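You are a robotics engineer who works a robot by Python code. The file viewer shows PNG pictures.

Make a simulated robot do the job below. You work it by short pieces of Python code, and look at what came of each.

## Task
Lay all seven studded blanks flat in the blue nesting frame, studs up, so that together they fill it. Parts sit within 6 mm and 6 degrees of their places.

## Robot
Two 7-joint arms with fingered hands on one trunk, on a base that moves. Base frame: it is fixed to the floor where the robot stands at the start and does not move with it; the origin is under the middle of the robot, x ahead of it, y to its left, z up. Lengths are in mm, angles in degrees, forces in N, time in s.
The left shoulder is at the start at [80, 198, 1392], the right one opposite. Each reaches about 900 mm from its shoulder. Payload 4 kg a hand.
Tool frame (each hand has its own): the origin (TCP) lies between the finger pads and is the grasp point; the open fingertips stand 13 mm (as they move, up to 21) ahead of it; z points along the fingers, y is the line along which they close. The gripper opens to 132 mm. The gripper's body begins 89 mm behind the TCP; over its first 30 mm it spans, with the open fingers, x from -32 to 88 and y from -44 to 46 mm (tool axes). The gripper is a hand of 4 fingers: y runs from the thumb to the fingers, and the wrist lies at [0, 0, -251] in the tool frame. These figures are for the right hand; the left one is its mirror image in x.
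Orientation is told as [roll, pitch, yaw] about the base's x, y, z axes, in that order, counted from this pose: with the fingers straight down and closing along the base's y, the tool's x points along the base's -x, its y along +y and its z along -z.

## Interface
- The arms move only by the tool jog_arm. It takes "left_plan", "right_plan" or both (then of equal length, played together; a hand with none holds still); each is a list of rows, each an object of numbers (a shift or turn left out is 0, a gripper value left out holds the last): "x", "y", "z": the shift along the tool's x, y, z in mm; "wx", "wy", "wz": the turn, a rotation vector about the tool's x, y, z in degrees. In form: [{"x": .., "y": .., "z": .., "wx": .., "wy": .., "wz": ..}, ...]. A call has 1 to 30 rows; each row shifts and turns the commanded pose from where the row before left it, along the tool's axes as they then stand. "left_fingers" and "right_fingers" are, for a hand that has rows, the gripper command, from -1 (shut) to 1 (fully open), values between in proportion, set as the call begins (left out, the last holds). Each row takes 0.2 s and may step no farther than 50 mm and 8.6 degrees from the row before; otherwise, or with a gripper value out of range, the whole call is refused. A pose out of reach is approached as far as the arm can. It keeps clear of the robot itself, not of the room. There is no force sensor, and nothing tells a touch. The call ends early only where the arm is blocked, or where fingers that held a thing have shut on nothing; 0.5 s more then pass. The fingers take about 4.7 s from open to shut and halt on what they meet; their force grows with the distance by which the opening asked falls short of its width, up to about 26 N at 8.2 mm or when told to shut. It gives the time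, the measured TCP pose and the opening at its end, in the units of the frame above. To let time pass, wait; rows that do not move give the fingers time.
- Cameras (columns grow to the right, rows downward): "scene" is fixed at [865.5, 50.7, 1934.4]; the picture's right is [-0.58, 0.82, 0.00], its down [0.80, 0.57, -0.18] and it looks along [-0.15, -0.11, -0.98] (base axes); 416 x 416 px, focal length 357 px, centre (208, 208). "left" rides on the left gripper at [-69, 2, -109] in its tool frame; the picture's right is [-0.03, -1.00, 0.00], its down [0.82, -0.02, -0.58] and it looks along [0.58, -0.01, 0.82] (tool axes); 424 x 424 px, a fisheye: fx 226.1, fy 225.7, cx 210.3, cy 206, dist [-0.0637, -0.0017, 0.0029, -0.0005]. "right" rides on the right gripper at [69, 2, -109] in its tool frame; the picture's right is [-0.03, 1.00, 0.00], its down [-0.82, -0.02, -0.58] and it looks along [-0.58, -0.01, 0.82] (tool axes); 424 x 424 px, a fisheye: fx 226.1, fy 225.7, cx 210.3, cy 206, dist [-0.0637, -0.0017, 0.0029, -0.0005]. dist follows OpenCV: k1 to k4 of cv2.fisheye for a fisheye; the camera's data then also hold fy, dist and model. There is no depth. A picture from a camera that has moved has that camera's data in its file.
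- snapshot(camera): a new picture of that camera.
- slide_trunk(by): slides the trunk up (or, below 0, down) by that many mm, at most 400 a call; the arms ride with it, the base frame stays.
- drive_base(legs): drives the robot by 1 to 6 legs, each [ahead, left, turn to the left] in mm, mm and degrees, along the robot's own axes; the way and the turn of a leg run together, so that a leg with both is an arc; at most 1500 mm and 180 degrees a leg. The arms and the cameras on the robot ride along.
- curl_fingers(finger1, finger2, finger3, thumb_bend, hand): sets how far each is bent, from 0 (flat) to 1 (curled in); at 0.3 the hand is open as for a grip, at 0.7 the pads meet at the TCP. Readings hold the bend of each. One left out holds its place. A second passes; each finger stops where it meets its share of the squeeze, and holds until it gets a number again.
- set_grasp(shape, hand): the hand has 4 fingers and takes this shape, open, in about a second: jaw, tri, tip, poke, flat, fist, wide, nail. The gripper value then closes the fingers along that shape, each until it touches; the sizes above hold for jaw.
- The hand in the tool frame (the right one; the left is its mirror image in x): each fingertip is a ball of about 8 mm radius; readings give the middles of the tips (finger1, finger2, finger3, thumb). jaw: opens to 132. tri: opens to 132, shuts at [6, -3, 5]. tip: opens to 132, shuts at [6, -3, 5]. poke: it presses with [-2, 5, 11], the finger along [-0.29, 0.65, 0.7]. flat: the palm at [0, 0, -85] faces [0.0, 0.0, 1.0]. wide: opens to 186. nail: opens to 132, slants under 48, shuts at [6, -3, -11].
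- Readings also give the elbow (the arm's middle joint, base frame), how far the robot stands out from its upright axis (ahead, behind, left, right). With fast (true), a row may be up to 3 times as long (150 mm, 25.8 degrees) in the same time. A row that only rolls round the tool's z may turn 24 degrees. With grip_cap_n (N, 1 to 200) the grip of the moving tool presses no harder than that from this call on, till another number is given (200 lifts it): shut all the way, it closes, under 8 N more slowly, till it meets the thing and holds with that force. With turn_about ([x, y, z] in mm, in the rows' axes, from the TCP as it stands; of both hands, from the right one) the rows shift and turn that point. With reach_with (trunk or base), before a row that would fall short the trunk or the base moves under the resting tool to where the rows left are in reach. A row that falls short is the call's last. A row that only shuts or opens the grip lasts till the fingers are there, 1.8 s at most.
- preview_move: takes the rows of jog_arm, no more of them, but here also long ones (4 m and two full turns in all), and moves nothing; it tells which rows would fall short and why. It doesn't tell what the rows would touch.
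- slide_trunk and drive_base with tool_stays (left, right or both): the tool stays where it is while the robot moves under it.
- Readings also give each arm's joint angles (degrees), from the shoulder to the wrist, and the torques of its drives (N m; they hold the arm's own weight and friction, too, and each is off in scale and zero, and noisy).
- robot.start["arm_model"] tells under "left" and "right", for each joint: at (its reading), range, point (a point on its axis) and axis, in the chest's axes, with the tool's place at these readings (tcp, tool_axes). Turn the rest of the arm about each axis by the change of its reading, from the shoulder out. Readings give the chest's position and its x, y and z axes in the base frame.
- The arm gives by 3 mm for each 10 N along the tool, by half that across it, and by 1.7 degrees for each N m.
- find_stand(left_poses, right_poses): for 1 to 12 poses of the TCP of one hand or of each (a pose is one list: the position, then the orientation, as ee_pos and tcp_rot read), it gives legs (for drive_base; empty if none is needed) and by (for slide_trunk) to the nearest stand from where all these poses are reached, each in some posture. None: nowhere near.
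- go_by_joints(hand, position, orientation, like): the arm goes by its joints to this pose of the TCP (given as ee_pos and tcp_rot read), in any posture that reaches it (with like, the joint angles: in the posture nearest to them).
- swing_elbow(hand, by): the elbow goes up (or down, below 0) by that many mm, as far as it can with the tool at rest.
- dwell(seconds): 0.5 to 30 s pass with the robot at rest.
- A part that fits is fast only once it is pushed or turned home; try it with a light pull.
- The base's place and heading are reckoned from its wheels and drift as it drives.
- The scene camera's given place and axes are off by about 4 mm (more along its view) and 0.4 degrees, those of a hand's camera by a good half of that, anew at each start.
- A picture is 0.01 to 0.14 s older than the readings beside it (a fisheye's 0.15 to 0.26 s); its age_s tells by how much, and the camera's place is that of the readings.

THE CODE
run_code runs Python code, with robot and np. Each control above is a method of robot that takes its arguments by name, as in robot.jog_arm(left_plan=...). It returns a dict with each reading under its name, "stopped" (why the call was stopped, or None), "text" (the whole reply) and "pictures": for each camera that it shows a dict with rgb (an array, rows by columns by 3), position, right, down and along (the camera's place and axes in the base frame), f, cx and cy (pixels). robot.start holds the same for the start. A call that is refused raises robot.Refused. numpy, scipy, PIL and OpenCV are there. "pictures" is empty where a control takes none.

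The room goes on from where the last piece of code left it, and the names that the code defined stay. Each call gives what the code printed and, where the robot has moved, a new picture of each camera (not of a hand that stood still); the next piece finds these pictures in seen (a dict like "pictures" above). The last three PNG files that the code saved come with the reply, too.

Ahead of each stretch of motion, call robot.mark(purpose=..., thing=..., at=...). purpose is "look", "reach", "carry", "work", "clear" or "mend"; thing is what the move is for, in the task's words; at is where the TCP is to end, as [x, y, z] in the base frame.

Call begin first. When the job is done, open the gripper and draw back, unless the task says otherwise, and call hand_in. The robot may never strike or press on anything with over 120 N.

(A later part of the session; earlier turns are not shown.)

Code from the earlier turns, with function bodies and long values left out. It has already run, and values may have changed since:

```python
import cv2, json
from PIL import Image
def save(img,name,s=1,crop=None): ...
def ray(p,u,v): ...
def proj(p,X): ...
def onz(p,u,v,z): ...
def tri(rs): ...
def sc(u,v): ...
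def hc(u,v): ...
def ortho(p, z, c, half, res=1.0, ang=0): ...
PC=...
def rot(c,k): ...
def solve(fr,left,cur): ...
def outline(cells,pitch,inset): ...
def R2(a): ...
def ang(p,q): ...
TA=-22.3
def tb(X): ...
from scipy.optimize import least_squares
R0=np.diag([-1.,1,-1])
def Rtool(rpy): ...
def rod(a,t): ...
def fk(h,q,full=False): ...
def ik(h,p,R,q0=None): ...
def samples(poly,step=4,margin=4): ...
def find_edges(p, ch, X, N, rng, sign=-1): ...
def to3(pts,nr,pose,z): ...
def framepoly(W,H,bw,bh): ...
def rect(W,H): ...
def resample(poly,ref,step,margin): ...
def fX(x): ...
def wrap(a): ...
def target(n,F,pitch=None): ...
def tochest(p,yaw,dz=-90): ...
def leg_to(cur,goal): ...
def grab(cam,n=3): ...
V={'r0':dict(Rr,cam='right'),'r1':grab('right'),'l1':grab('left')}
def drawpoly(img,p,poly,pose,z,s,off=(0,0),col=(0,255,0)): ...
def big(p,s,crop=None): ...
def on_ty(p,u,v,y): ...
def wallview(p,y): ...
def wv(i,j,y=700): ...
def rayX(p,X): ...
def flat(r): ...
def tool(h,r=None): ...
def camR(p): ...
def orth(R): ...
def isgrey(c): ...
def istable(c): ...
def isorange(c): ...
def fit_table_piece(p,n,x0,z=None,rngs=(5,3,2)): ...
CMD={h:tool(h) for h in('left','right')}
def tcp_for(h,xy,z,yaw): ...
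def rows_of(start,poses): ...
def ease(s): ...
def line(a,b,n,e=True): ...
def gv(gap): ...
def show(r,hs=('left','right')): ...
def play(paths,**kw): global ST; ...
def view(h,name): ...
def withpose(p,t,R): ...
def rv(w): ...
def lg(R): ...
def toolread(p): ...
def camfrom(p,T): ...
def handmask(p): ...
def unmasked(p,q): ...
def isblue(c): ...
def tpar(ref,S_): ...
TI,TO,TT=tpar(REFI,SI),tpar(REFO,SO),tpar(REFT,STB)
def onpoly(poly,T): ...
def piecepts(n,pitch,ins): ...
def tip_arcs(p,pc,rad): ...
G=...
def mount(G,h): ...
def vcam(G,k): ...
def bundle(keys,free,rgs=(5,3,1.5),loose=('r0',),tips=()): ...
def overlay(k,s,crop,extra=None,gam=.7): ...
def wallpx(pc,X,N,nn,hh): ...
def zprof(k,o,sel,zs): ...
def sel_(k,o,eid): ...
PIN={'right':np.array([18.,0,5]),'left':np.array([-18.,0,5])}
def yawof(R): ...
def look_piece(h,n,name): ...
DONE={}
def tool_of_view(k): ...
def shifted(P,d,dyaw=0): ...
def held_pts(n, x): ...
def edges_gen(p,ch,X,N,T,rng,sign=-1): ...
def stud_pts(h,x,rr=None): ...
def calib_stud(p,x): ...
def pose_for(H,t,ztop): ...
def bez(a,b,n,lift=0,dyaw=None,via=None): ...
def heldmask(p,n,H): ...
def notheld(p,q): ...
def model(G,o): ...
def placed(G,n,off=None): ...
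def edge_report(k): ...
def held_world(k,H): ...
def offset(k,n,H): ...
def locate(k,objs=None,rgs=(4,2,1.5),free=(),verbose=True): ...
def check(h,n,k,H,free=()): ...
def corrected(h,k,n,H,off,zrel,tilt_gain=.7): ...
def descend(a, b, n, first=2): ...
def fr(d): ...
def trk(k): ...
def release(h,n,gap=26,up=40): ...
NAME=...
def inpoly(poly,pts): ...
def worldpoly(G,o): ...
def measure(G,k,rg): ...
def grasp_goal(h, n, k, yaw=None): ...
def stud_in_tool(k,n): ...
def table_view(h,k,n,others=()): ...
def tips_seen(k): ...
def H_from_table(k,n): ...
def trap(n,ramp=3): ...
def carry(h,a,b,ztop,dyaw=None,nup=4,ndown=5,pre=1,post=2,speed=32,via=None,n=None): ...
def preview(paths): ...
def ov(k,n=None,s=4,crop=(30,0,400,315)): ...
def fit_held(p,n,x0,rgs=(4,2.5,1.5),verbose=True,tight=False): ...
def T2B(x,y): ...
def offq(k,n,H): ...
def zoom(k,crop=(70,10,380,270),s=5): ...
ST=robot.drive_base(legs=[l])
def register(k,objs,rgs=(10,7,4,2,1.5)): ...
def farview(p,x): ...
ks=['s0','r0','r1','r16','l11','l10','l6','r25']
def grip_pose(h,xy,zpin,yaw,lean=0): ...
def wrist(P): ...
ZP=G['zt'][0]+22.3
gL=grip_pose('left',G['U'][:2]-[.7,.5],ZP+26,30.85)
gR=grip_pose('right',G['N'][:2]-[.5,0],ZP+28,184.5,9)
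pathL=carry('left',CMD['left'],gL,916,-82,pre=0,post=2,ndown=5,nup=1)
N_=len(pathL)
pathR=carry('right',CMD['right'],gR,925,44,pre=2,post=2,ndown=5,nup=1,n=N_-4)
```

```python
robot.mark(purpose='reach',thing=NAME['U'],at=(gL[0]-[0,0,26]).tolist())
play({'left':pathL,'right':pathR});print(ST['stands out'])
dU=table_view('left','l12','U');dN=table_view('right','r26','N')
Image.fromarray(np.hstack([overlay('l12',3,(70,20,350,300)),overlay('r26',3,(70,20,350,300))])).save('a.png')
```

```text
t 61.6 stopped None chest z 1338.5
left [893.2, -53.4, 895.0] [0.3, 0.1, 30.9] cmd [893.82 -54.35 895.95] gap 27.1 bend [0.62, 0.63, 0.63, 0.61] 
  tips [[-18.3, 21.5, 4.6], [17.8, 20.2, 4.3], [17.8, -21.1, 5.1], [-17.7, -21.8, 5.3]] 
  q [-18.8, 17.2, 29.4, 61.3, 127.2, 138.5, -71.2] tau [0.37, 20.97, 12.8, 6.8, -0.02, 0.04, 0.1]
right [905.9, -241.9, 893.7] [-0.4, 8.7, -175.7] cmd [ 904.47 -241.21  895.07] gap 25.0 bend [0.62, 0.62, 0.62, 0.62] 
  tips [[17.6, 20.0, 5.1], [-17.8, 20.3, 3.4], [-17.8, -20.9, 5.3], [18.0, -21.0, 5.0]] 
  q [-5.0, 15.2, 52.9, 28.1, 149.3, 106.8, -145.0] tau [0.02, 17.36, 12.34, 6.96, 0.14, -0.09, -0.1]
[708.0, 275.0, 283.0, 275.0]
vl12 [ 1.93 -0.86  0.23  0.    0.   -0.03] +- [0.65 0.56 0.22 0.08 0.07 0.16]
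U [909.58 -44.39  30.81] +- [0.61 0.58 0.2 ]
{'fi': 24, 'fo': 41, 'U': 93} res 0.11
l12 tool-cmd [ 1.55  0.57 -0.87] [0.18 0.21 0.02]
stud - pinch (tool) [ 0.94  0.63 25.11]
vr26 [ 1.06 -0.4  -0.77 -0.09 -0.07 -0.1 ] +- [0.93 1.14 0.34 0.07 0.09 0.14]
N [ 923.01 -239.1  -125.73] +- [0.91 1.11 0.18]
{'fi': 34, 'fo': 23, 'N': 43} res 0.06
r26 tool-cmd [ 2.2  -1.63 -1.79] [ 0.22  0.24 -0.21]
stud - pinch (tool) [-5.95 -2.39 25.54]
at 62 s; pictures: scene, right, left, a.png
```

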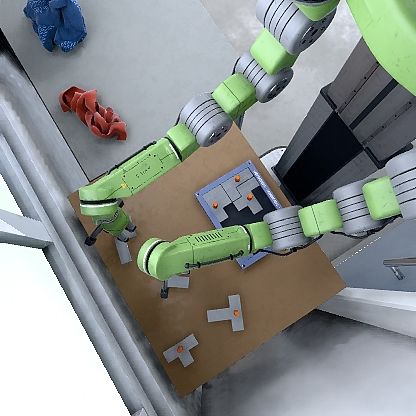

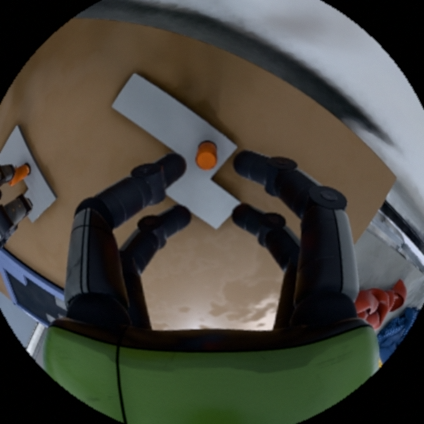

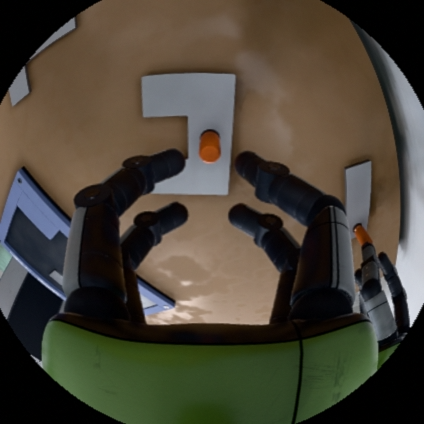

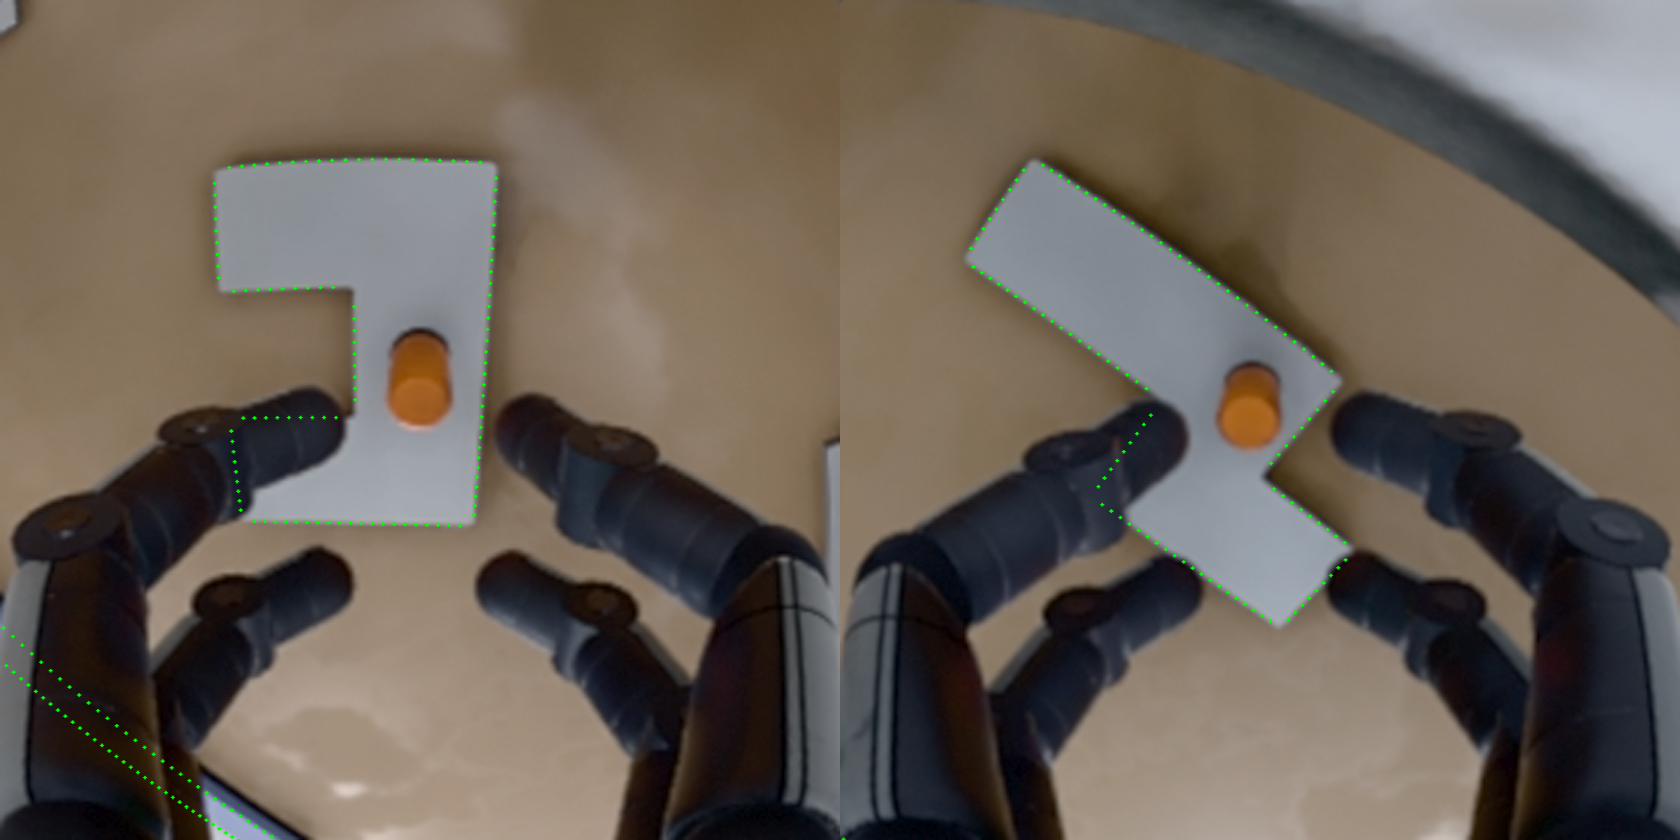

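```python
def isgrey(c): 
    m=c.mean(1);return (m>60)&((c[:,2]-c[:,0])/m>-.06)&((c[:,2]-c[:,0])/m<.33)
gL=grasp_goal('left','U','l12');gR=grasp_goal('right','N','r26')
play({'left':descend(CMD['left'],shifted(gL,[0,0,-.4]),6,2),'right':descend(CMD['right'],shifted(gR,[0,0,-.6]),6,2)})
dU=table_view('left','l13','U');dN=table_view('right','r27','N')
```

```text
t 63.3 stopped None chest z 1338.5
left [891.8, -53.8, 871.0] [0.3, 0.2, 31.0] cmd [892.6  -54.21 870.44] gap 27.1 bend [0.62, 0.63, 0.63, 0.61] 
  tips [[-18.3, 21.5, 4.6], [17.8, 20.2, 4.3], [17.8, -21.1, 5.1], [-17.7, -21.8, 5.3]] 
  q [-19.0, 18.0, 25.3, 61.4, 131.3, 132.6, -66.8] tau [-0.08, 21.73, 12.56, 6.65, 0.04, -0.02, 0.12]
right [903.9, -239.8, 865.9] [-0.3, 8.6, -175.7] cmd [ 902.31 -238.87  868.33] gap 25.0 bend [0.62, 0.62, 0.62, 0.62] 
  tips [[17.6, 20.0, 5.1], [-17.8, 20.3, 3.4], [-17.8, -20.9, 5.3], [18.0, -21.0, 5.0]] 
  q [-5.2, 15.0, 49.5, 28.6, 151.3, 102.5, -143.0] tau [-0.15, 16.96, 12.6, 7.23, 0.1, -0.1, -0.05]
vl13 [ 2.33 -0.31  0.03 -0.05 -0.11 -0.04] +- [0.69 0.57 0.23 0.09 0.06 0.17]
U [909.36 -44.32  30.91] +- [0.67 0.6  0.21]
{'fi': 25, 'fo': 28, 'U': 70} res 0.1
l13 tool-cmd [ 1.36 -0.13  0.36] [0.12 0.22 0.05]
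stud - pinch (tool) [-0.38  0.67  0.81]
vr27 [ 0.86 -0.53  0.29 -0.11 -0.08 -0.08] +- [1.06 1.3  0.27 0.08 0.09 0.19]
N [ 923.2  -238.5  -125.85] +- [1.04 1.29 0.22]
{'fi': 31, 'fo': 9, 'N': 38} res 0.05
r27 tool-cmd [ 1.84 -1.34 -2.01] [ 0.14  0.39 -0.25]
stud - pinch (tool) [ 0.7  -0.29 -0.78]
at 63 s; pictures: scene, right, left
```

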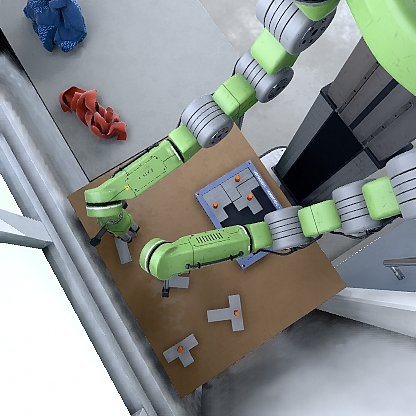

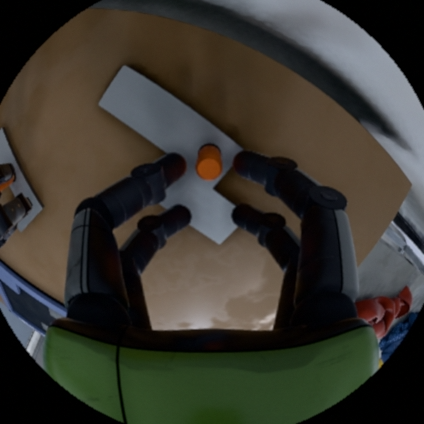

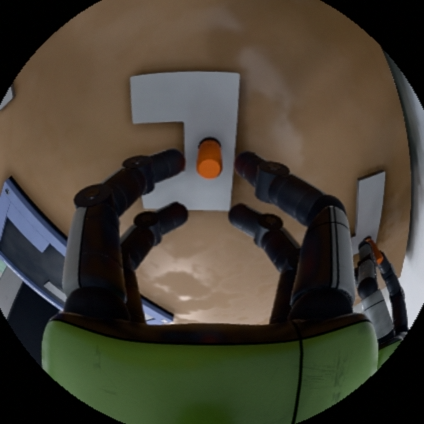

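```python
HU=H_from_table('l13','U');calib_stud(V['l13'],HU)
play({'left':[shifted(CMD['left'],CMD['left'][1]@[-.4,.5,0])]*5},left_fingers=-1,grip_cap_n=20)
HU=fit_held(view('left','l14'),'U',HU)
gL=shifted(pose_for(HU,placed(G,'U',[1.5,1.5,0]),G['zf'][0]+13),[-1,0,0])
pathL=carry('left',CMD['left'],gL,908,127);print(len(pathL))
def clearance(h,n,H,path):
    studs=[np.r_[placed(G,m)[:2],G['zf'][0]+31] for m in DONE]+[np.r_[G[m][:2],G['zt'][0]+32] for m in PC if m not in DONE and m!=n];out=[]
    for a,Ra in path:
        P=a+Ra@R0@H[:3];R=Ra@R0@rv([H[3],H[4],0])@rv([0,0,H[5]]);o=outline(PC[n],34,0);poly=(np.c_[o,0*o[:,0]]@R.T+P)
        out.append(round(min(max(-cv2.pointPolygonTest(poly[:,:2].astype(np.float32).reshape(-1,1,2),(float(s[0]),float(s[1])),True)-7,poly[:,2].min()-4-s[2]) for s in studs)))
    print('clear of studs',out)
clearance('left','U',HU,pathL);r=preview({'left':pathL})
```

```text
stud [5.82 7.29] [-0.49 -0.24 -0.05  0.22  0.25  0.22  0.14 -0.    0.09 -0.1  -0.05  0.05 -0.05  0.02  0.01  0.11  0.06  0.09 -0.1   0.03 -0.06 -0.1 ]
t 65.8 stopped None chest z 1338.5
left [891.4, -54.4, 870.1] [0.3, 0.2, 31.0] cmd [892.68 -53.58 870.44] gap 7.4 bend [0.68, 0.72, 0.72, 0.67] 
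  tips [[-18.4, 10.8, 3.4], [17.8, 5.6, 3.2], [17.9, -5.6, 4.1], [-18.3, -12.0, 5.0]] 
  q [-18.9, 17.8, 25.4, 61.6, 131.3, 132.6, -66.9] tau [0.56, 21.91, 13.27, 7.22, -0.1, -0.03, 0.1]
held U [ 18.79   0.19 -27.02   0.13  -0.16  -0.14] +- [0.06 0.06 0.24 0.33 0.27 0.1 ] pivot [18.73  0.14 -5.02] n 63 63 22 res 0.11
21
clear of studs [149, 146, 137, 127, 112, 98, 86, 77, 69, 65, 63, 65, 69, 77, 77, 75, 76, 78, 78, 78, 78]
preview: every row is in reach
left fingertips at the last pose, as now bent (base frame): [[644.0, 135.0, 888.0], [680.0, 127.0, 888.0], [684.0, 136.0, 888.0], [653.0, 156.0, 887.0]]
at 66 s; pictures: scene, left
```

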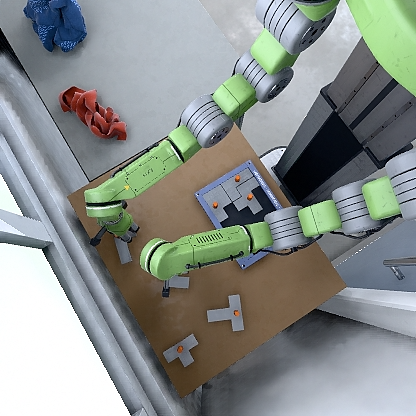

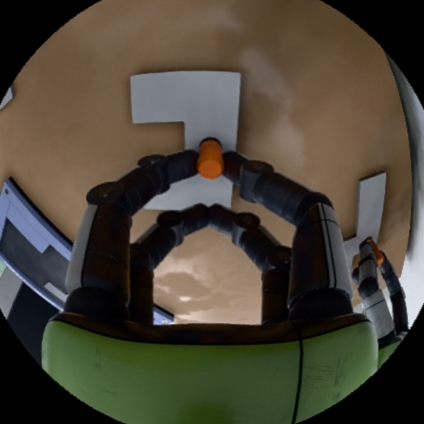

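```python
robot.mark(purpose='carry',thing=NAME['U'],at=(gL[0]-[0,0,14]).tolist())
play({'left':pathL});print(ST['stands out'])
HU=check('left','U','l15',HU);trk('l15');edge_report('l15');ov('l15','U')
```

```text
t 71.0 stopped None chest z 1334.0
left [664.8, 137.1, 892.2] [-0.2, -0.1, 157.7] cmd [665.73 137.2  890.49] gap 7.3 bend [0.68, 0.72, 0.72, 0.67] 
  tips [[-18.4, 10.8, 3.4], [17.8, 5.6, 3.2], [17.9, -5.6, 4.1], [-18.3, -12.0, 5.0]] 
  q [-20.3, -40.1, 35.0, 122.6, 108.0, 161.4, 38.0] tau [0.78, 1.19, 8.11, 7.1, 0.03, 0.11, 0.06]
[704.0, 275.0, 307.0, 275.0]
held U [ 18.69  -0.02 -26.87  -1.45   0.02  -0.46] +- [0.06 0.06 0.25 0.32 0.28 0.1 ] pivot [18.69  0.54 -4.88] n 63 63 22 res 0.08
vl15 [-1.58  0.06  0.03  0.09  0.09  0.02] +- [0.18 0.19 0.2  0.07 0.08 0.08]
{'fi': 29, 'fo': 80, '@F': 56} res 0.14
offset col,row,deg [ 1.24 -2.52 -0.14] top z - rim 14.42 corners 12.8 15.0 lean col,row [1.66 0.16]
l15 tool-cmd [-2.76  1.48  1.21] [0.26 0.08 0.19]
l15 fi {0: (24, -0.09), 4: (5, -0.95)}
l15 fo {0: (33, -0.07), 1: (22, 0.67), 2: (17, 0.18), 3: (7, -0.5)}
l15 @F {0: (20, 0.05), 1: (9, 0.42), 6: (4, 0.17), 7: (5, 0.51), 8: (9, -0.04), 9: (9, 0.07)}
at 71 s; pictures: scene, left, a.png
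```

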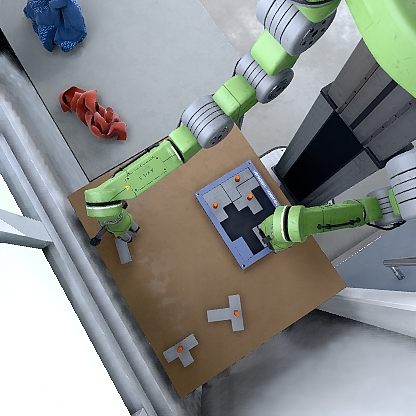

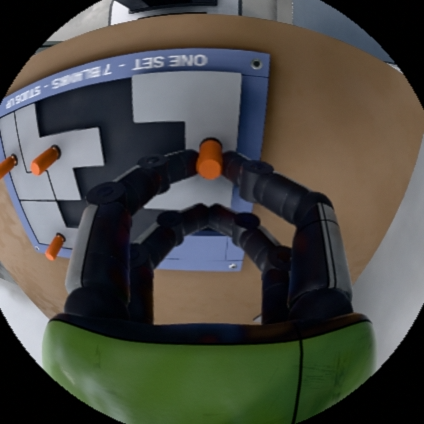

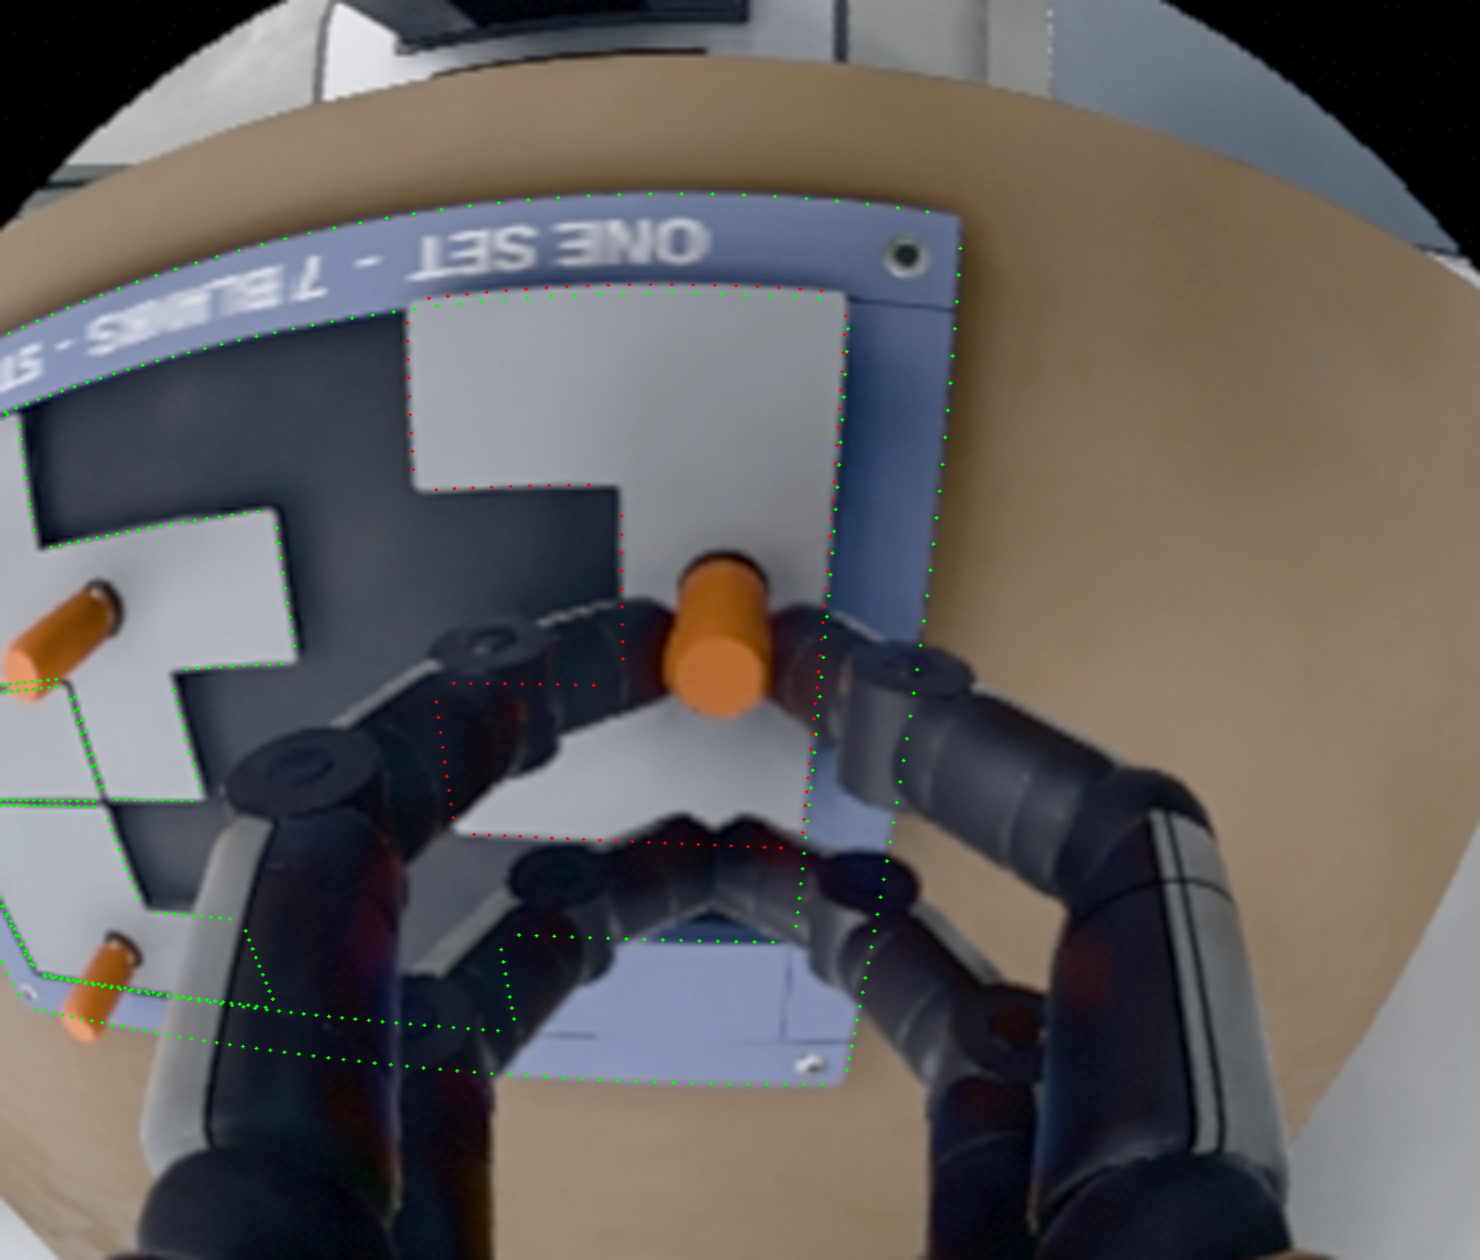

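```python
def measure(G,k,rg):
    p=V[k];pc=vcam(G,k);rgb=np.asarray(p['rgb'],float);ch=rgb[...,2];out=[]
    pl={o:worldpoly(G,o) for o in p['objs'] if o[0]=='@'};fp=framepoly(*G['fd'][:4])@R2(G['frame'][2]).T+G['frame'][:2]
    for o in p['objs']:
        X,N=model(G,o)
        if p['cam']!='scene' and np.linalg.norm(X.mean(0)-pc['position'])>520:continue
        rr=rg if p['cam']!='scene' else min(rg,2)
        q,nn,g,ci,co=find_edges(pc,ch,X,N,rr);w=wallpx(pc,X,N,nn,7)
        if o=='fo':
            q2,_,g2,ci2,co2=find_edges(pc,ch-rgb[...,0],X,N,rr);u=(g<14)&(w<.25)&istable(co2);q[u],g[u],ci[u],co[u]=q2[u],g2[u],ci2[u],co2[u]
        ok=(g>8)&unmasked(p,q)&notheld(p,q)&~(isorange(co)&(o!='fo'))&(isblue(ci)&((w<.25)|((g>.2*ci[:,2])&(np.linalg.norm(X-pc['position'],axis=1)<230))) if o[0]=='f' else isgrey(ci))
        if o=='fi': ok&=~(np.isin(TI[0],(2,3,4,5))&(w>.25))
        if o=='fi' or o[0]=='@':
            for m,poly in pl.items():
                if m!=o: ok&=~inpoly(poly,X+N*5)
            if o[0]=='@':ok&=inpoly(fp,X+N*5)&((w<.25)|(g>.2*ci[:,2]))
        if ok.sum()>8:out.append((o,ok,q[ok],nn[ok]))
    return out
locate('l15');edge_report('l15');offset('l15','U',HU)
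g=corrected('left','l15','U',HU,[1.,1.,0],7,.8)
play({'left':descend(CMD['left'],g,5,3)})
HU=check('left','U','l16',HU);trk('l16');edge_report('l16');ov('l16','U')
```

```text
vl15 [-1.36  0.2   0.19  0.11  0.14 -0.05] +- [0.11 0.14 0.17 0.07 0.07 0.05]
{'fi': 24, 'fo': 103, '@F': 56} res 0.13
l15 fi {0: (24, -0.09)}
l15 fo {0: (43, -0.02), 1: (22, 0.52), 2: (18, 0.33), 3: (20, -0.08)}
l15 @F {0: (20, 0.04), 1: (9, 0.49), 6: (4, 0.2), 7: (5, 0.58), 8: (9, 0.03), 9: (9, 0.19)}
offset col,row,deg [ 1.01 -2.4  -0.21] top z - rim 14.59 corners 12.9 15.2 lean col,row [1.66 0.2 ]
t 72.4 stopped None chest z 1337.8
left [666.5, 137.2, 884.6] [1.7, -0.1, 157.7] cmd [669.09 136.66 882.95] gap 7.3 bend [0.68, 0.72, 0.72, 0.67] 
  tips [[-18.4, 10.8, 3.4], [17.8, 5.6, 3.2], [17.9, -5.6, 4.1], [-18.3, -12.0, 5.0]] 
  q [-17.8, -38.7, 31.5, 123.0, 116.2, 154.4, 42.6] tau [0.69, 2.1, 7.67, 7.48, 0.1, 0.07, 0.13]
held U [ 18.85  -0.07 -26.74  -1.58  -0.21  -0.47] +- [0.06 0.06 0.23 0.33 0.23 0.1 ] pivot [18.77  0.54 -4.75] n 65 65 22 res 0.09
vl16 [-0.36  0.77 -0.08  0.14 -0.07 -0.03] +- [0.1  0.14 0.17 0.09 0.07 0.05]
{'fi': 25, 'fo': 103, '@F': 57, '@P': 9} res 0.14
offset col,row,deg [ 0.29  0.55 -0.21] top z - rim 6.32 corners 6.0 6.6 lean col,row [0.06 0.31]
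l16 tool-cmd [-2.47  2.43  0.55] [-0.08  0.31 -0.09]
l16 fi {0: (25, -0.07)}
l16 fo {0: (41, 0.04), 1: (20, 4.0), 2: (21, 0.01), 3: (21, 0.0)}
l16 @F {0: (20, -0.02), 1: (9, 0.02), 6: (5, 0.78), 7: (5, 0.41), 8: (9, 0.22), 9: (9, 0.52)}
l16 @P {3: (9, 0.1)}
at 72 s; pictures: scene, left, a.png
```

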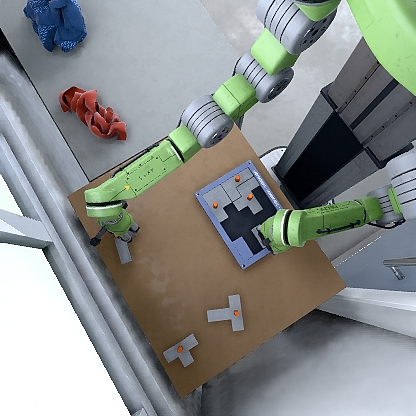

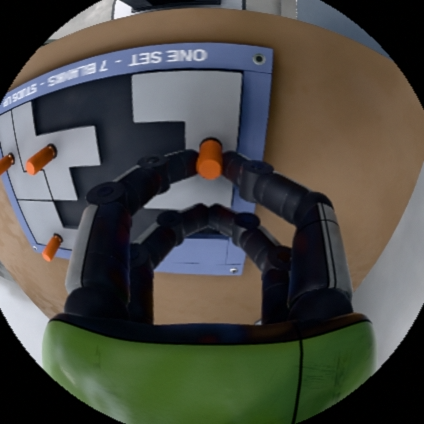

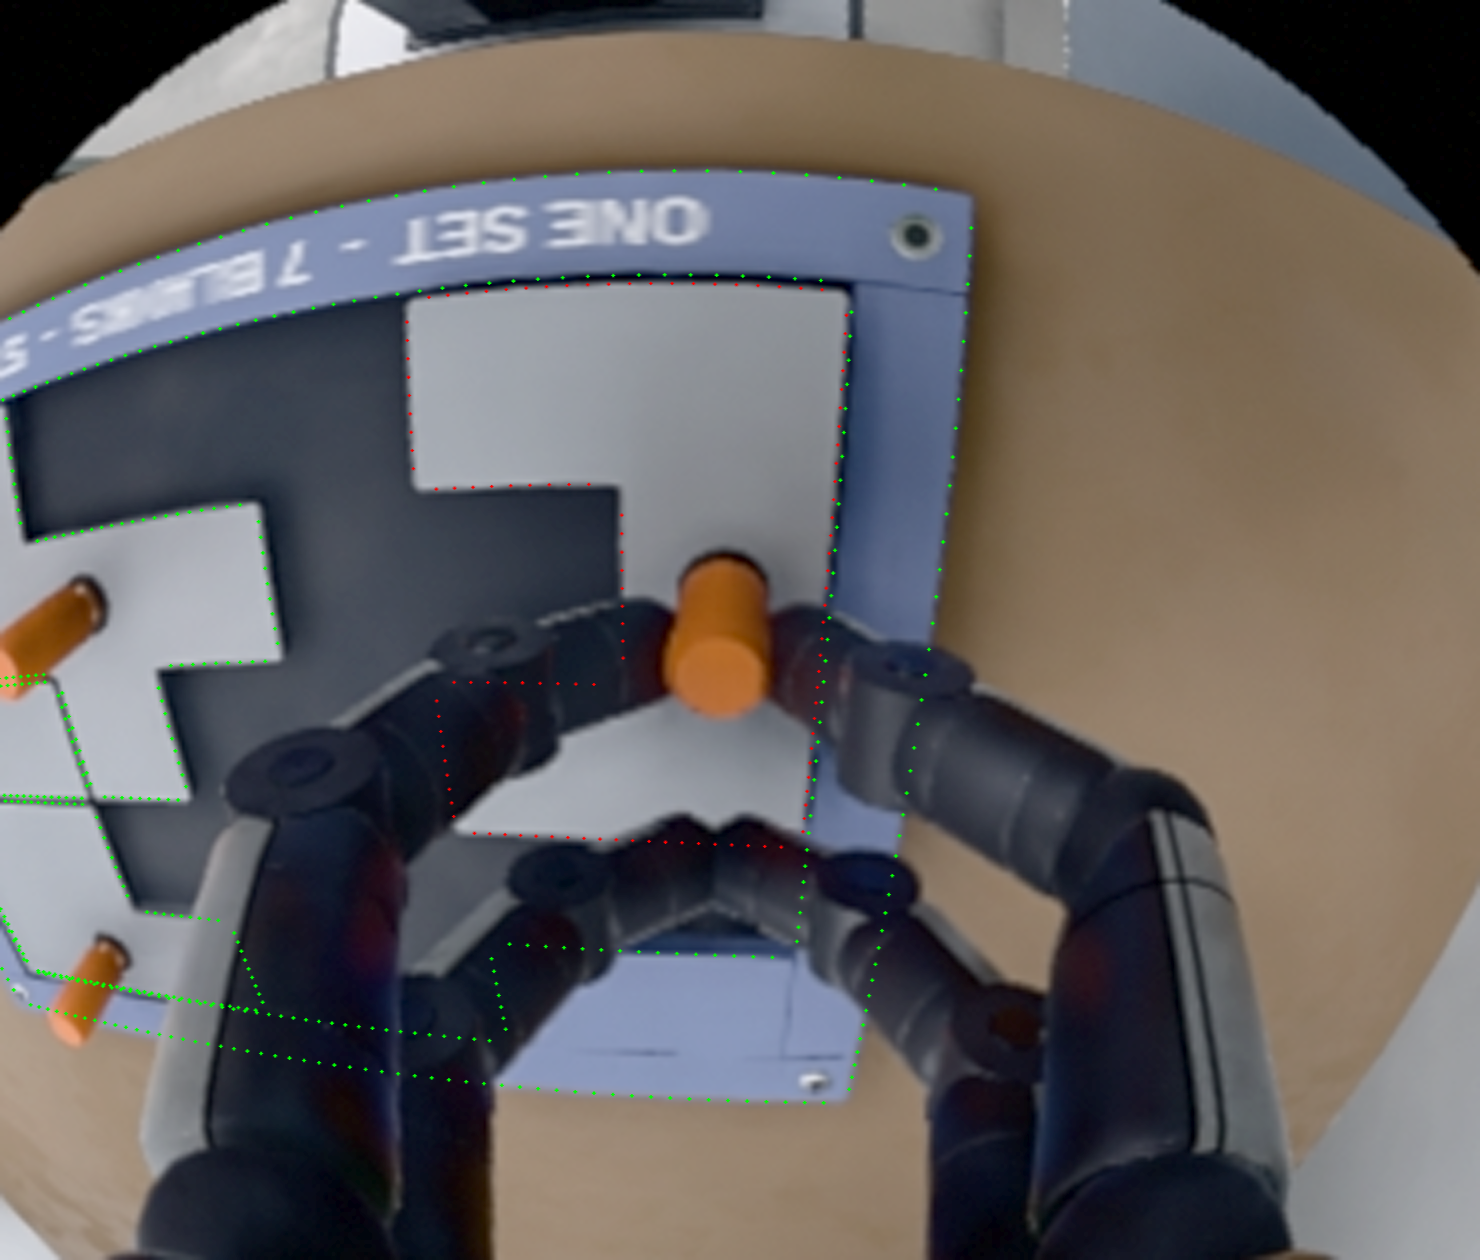

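```python
_um=unmasked
def unmasked(p,q):
    ok=_um(p,q)
    return ok&(np.hypot(q[:,0]-p['cx'],q[:,1]-p['cy'])<216)&(q.min(1)>8)&(q.max(1)<415) if p.get('model')=='fisheye' else ok
g=corrected('left','l16','U',HU,[.3,.25,0],0,0)
play({'left':line(CMD['left'],g,4,False)})
H2=check('left','U','l17',HU);trk('l17');offset('l17','U',HU);edge_report('l17');zoom('l17',(0,20,310,290))
```

```text
t 73.5 stopped None chest z 1337.8
left [667.7, 137.1, 877.8] [1.8, 0.0, 157.7] cmd [668.82 136.84 876.63] gap 7.3 bend [0.68, 0.72, 0.72, 0.67] 
  tips [[-18.4, 10.8, 3.4], [17.8, 5.6, 3.2], [17.9, -5.6, 4.1], [-18.3, -12.0, 5.0]] 
  q [-17.7, -37.6, 29.2, 123.5, 117.9, 152.4, 44.2] tau [0.84, 1.66, 7.52, 7.48, 0.12, 0.07, 0.11]
held U [ 18.76  -0.06 -26.75  -1.61  -0.04  -0.47] +- [0.06 0.06 0.23 0.34 0.23 0.1 ] pivot [18.75  0.56 -4.75] n 65 65 22 res 0.1
vl17 [-0.53  1.11  0.93  0.09  0.09  0.02] +- [0.09 0.13 0.15 0.08 0.06 0.05]
{'fi': 25, 'fo': 90, '@F': 59, '@P': 10} res 0.15
offset col,row,deg [ 0.63  1.02 -0.18] top z - rim 1.56 corners 1.4 1.8 lean col,row [-0.1   0.14]
l17 tool-cmd [-1.94  1.89  2.11] [-0.26  0.38 -0.27]
offset col,row,deg [ 0.62  0.93 -0.18] top z - rim 1.56 corners 1.3 2.0 lean col,row [-0.14  0.3 ]
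l17 fi {0: (25, -0.07)}
l17 fo {0: (34, 0.03), 1: (15, 1.74), 2: (20, 0.3), 3: (21, -0.1)}
l17 @F {0: (20, 0.02), 1: (9, 0.15), 6: (6, 0.19), 7: (6, 0.43), 8: (9, 0.2), 9: (9, 0.21)}
l17 @P {2: (1, 0.6), 3: (9, 0.52)}
at 74 s; pictures: scene, left, a.png
```

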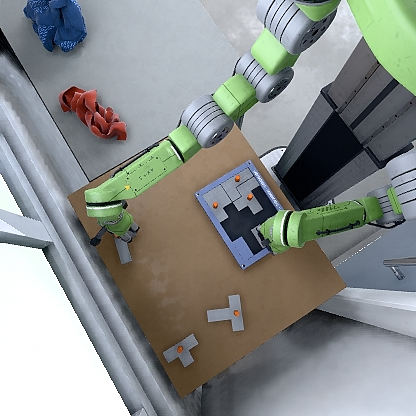

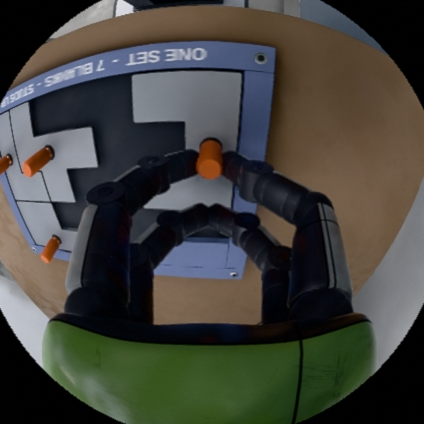

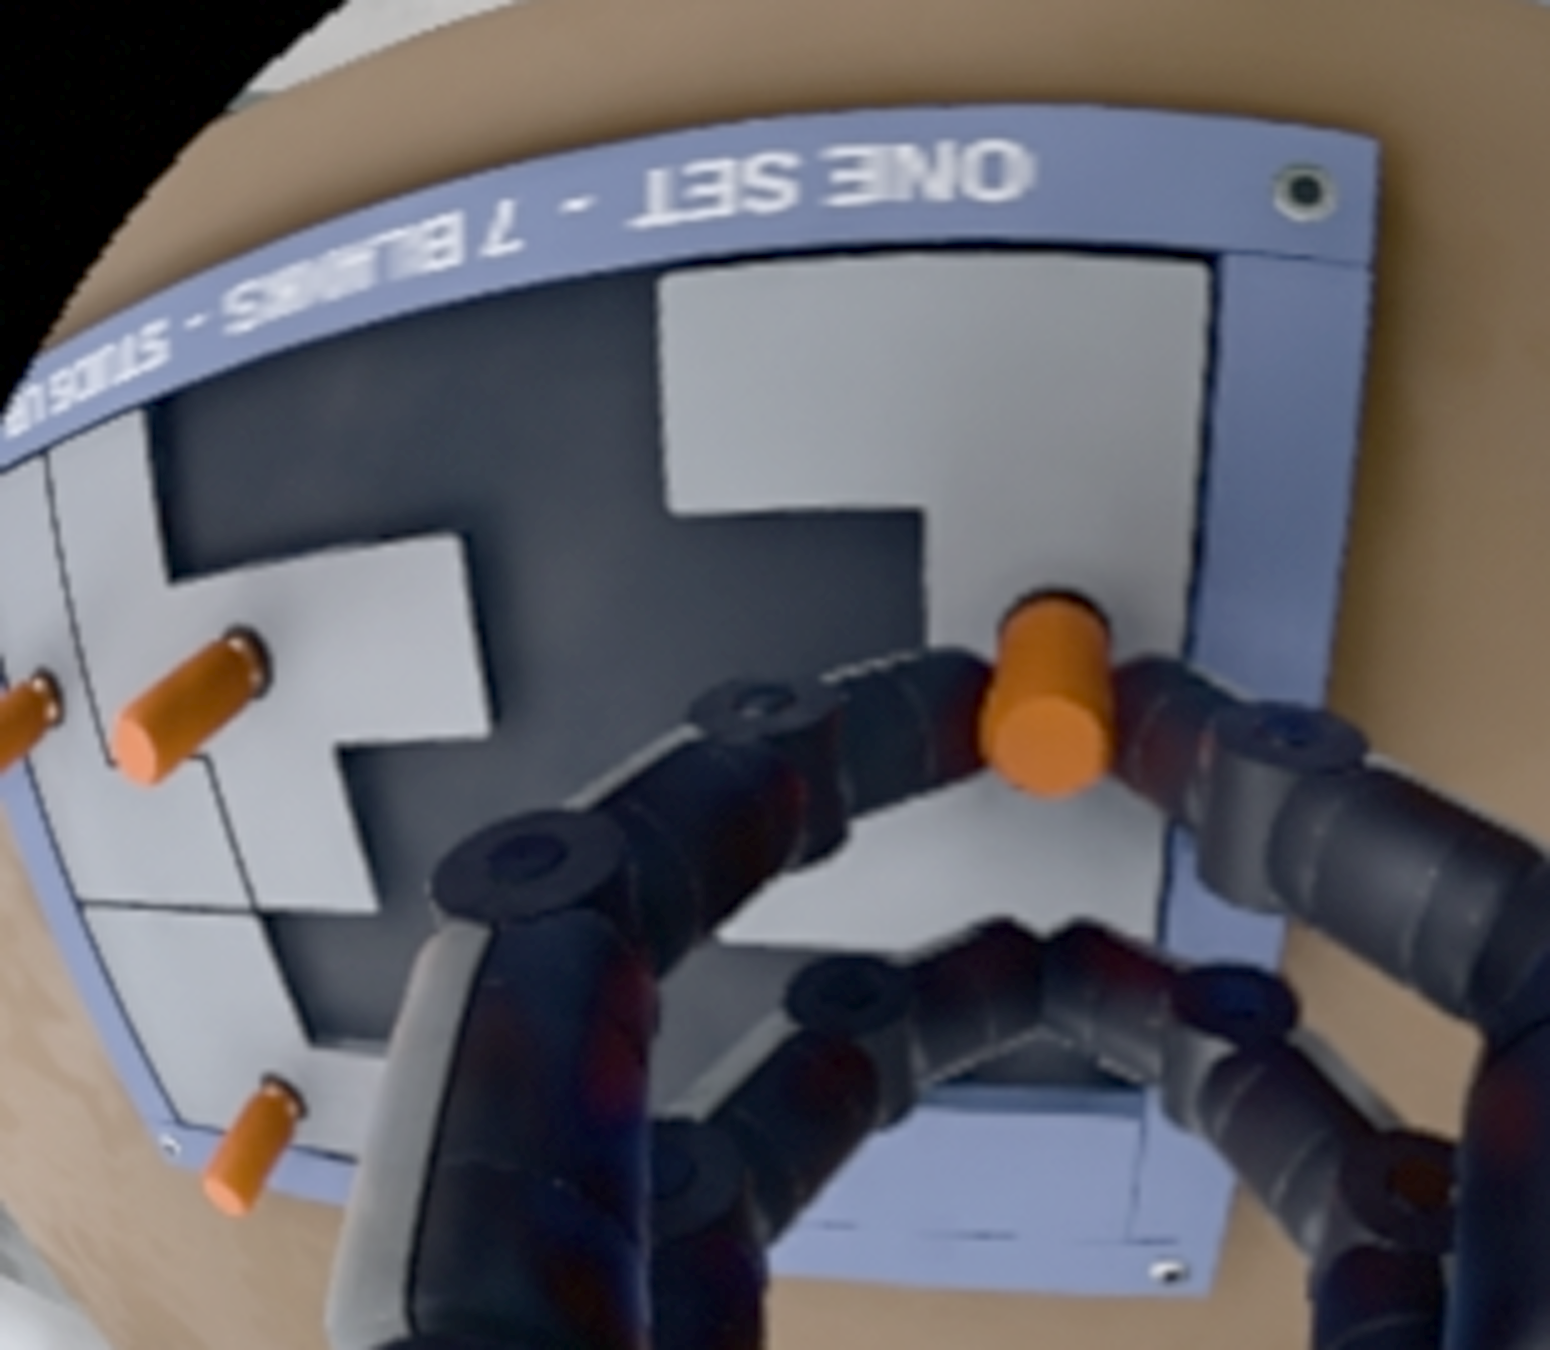

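```python
HU=H2
g=corrected('left','l17','U',HU,[-1.1,-.1,0],-.4,0)
play({'left':descend(CMD['left'],g,3,2)})
H2=check('left','U','l18',HU);trk('l18');offset('l18','U',HU);zoom('l18',(0,20,310,290))
```

```text
t 74.5 stopped None chest z 1337.9
left [668.4, 139.2, 876.0] [1.7, 0.1, 158.2] cmd [668.46 138.93 874.67] gap 7.3 bend [0.68, 0.72, 0.72, 0.67] 
  tips [[-18.4, 10.8, 3.4], [17.8, 5.6, 3.2], [17.9, -5.6, 4.1], [-18.3, -12.0, 5.0]] 
  q [-17.3, -37.6, 28.4, 124.0, 118.4, 151.6, 44.9] tau [-0.2, 0.12, 7.06, 6.32, 0.07, 0.26, 0.08]
held U [ 18.67   0.09 -27.23  -1.49  -0.15  -0.57] +- [0.06 0.07 0.25 0.38 0.24 0.11] pivot [18.61  0.66 -5.24] n 64 64 22 res 0.09
vl18 [-1.74  0.29  0.47  0.08  0.11 -0.07] +- [0.09 0.12 0.15 0.07 0.06 0.05]
{'fi': 26, 'fo': 88, '@F': 60, '@P': 11} res 0.14
offset col,row,deg [-0.71  0.05  0.19] top z - rim -1.07 corners -1.3 -0.7 lean col,row [-0.12  0.25]
l18 tool-cmd [-1.95  1.7   1.91] [-0.16  0.35  0.02]
offset col,row,deg [-0.88 -0.04  0.29] top z - rim -0.59 corners -0.7 -0.5 lean col,row [0.01 0.14]
at 74 s; pictures: scene, a.png
```

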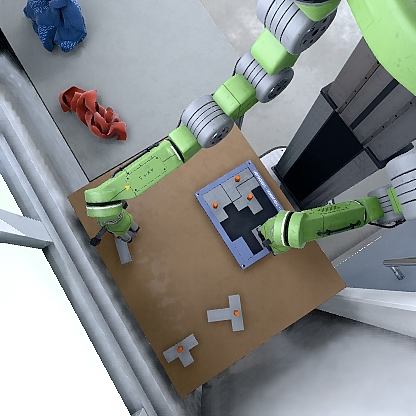

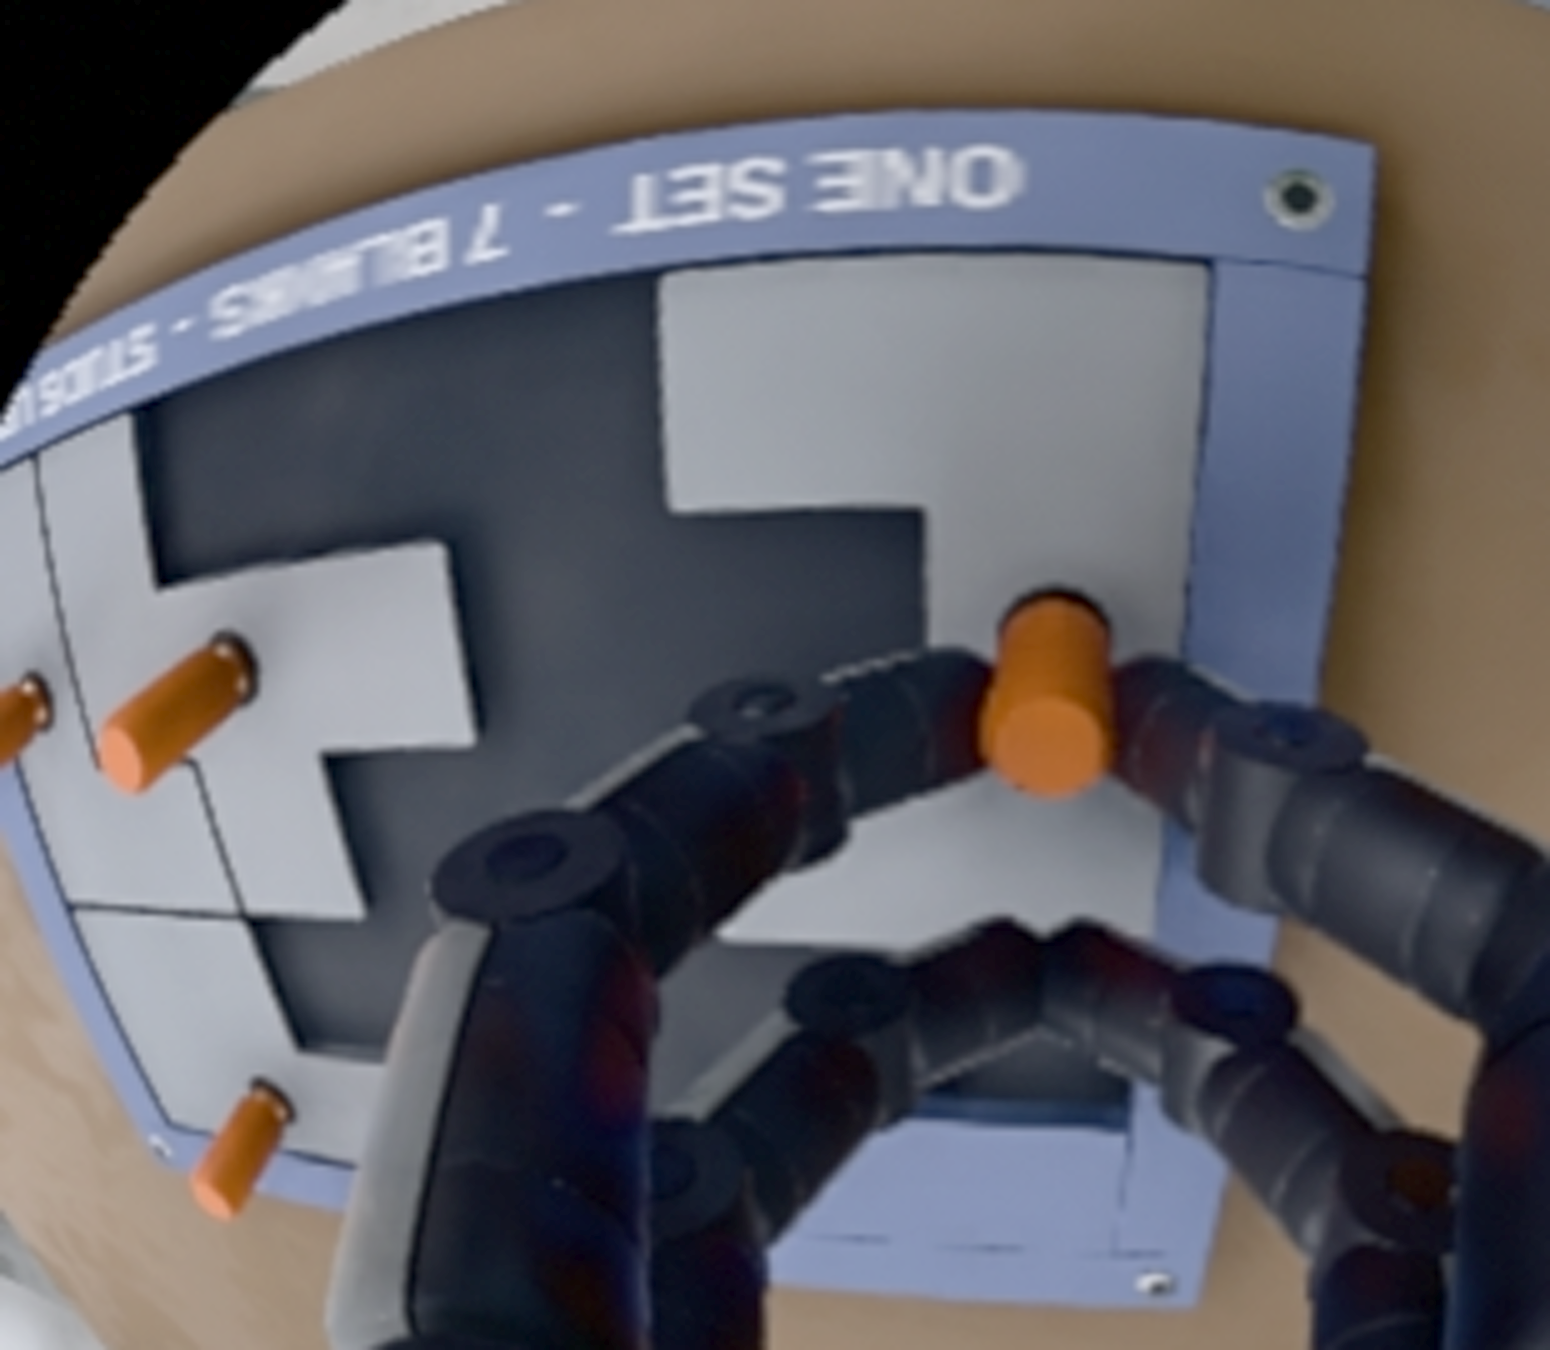

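```python
dN=table_view('right','r28','N');HN=H_from_table('r28','N');print(HN)
g=shifted(CMD['left'],[0,0,36]);robot.mark(purpose='clear',thing=NAME['U'],at=g[0].tolist())
gR=shifted(CMD['right'],CMD['right'][1]@[dN[0],dN[1],0])
play({'left':[CMD['left']]*4+line(CMD['left'],g,4),'right':[gR]*8},left_fingers=gv(26),right_fingers=-1,grip_cap_n=20)
DONE['U']=1;G['@U']=np.array([-.85,0,.25])
view('left','l19');locate('l19',['fi','fo']+['@'+m for m in DONE],free=['@U']);edge_report('l19');ov('l19',None,4,(0,20,350,300))
HN=fit_held(view('right','r29'),'N',HN)
```

```text
vr28 [ 2.01 -0.68 -1.03 -0.1  -0.07 -0.1 ] +- [1.07 1.3  0.24 0.09 0.09 0.19]
N [ 922.34 -238.75 -125.97] +- [1.05 1.29 0.22]
{'fi': 25, 'N': 38} res 0.06
r28 tool-cmd [ 0.72 -1.76 -2.44] [ 0.11  0.36 -0.34]
stud - pinch (tool) [ 1.03 -0.47 -1.16]
[-15.68  -0.41 -25.89   0.14  -8.65  49.89]
t 76.4 stopped None chest z 1337.8
left [667.1, 139.5, 911.0] [1.7, -0.1, 158.4] cmd [668.46 138.93 910.67] gap 25.2 bend [0.62, 0.62, 0.62, 0.63] 
  tips [[-17.7, 21.3, 5.0], [17.7, 20.6, 5.2], [17.4, -20.7, 5.8], [-18.4, -20.6, 5.3]] 
  q [-17.2, -45.2, 44.0, 119.6, 108.7, 162.8, 35.0] tau [-0.13, 0.31, 7.56, 6.24, -0.03, 0.08, 0.12]
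right [904.9, -239.5, 866.9] [-0.2, 8.6, -175.8] cmd [ 903.29 -238.32  868.49] gap 7.0 bend [0.68, 0.72, 0.72, 0.67] 
  tips [[17.9, 11.3, 4.9], [-18.0, 4.5, 3.6], [-17.8, -5.3, 4.0], [18.7, -11.6, 5.1]] 
  q [-5.3, 15.6, 49.0, 28.5, 151.3, 102.5, -142.9] tau [-0.55, 17.87, 13.06, 7.4, 0.15, -0.1, -0.07]
vl19 [ 0.47  0.39  0.36  0.11  0.03 -0.13] +- [0.14 0.15 0.18 0.07 0.07 0.06]
@U [-0.89 -0.24  0.26] +- [0.16 0.19 0.25]
{'fi': 27, 'fo': 106, '@F': 60, '@U': 43} res 0.13
l19 fi {0: (27, -0.09)}
l19 fo {0: (41, 0.01), 1: (25, 0.6), 2: (17, 0.21), 3: (23, -0.08)}
l19 @F {0: (20, 0.0), 1: (9, 0.41), 6: (5, 0.29), 7: (8, 0.51), 8: (9, 0.19), 9: (9, 0.19)}
l19 @U {2: (9, 0.04), 3: (9, 0.12), 4: (9, 0.05), 7: (16, -0.13)}
held N [-14.99  -0.78 -25.04   0.48  -8.89  50.55] +- [0.18 0.17 0.31 0.41 0.16 0.16] pivot [-18.38  -0.96  -3.31] n 33 33 22 res 0.07
at 76 s; pictures: scene, right, left, a.png
```

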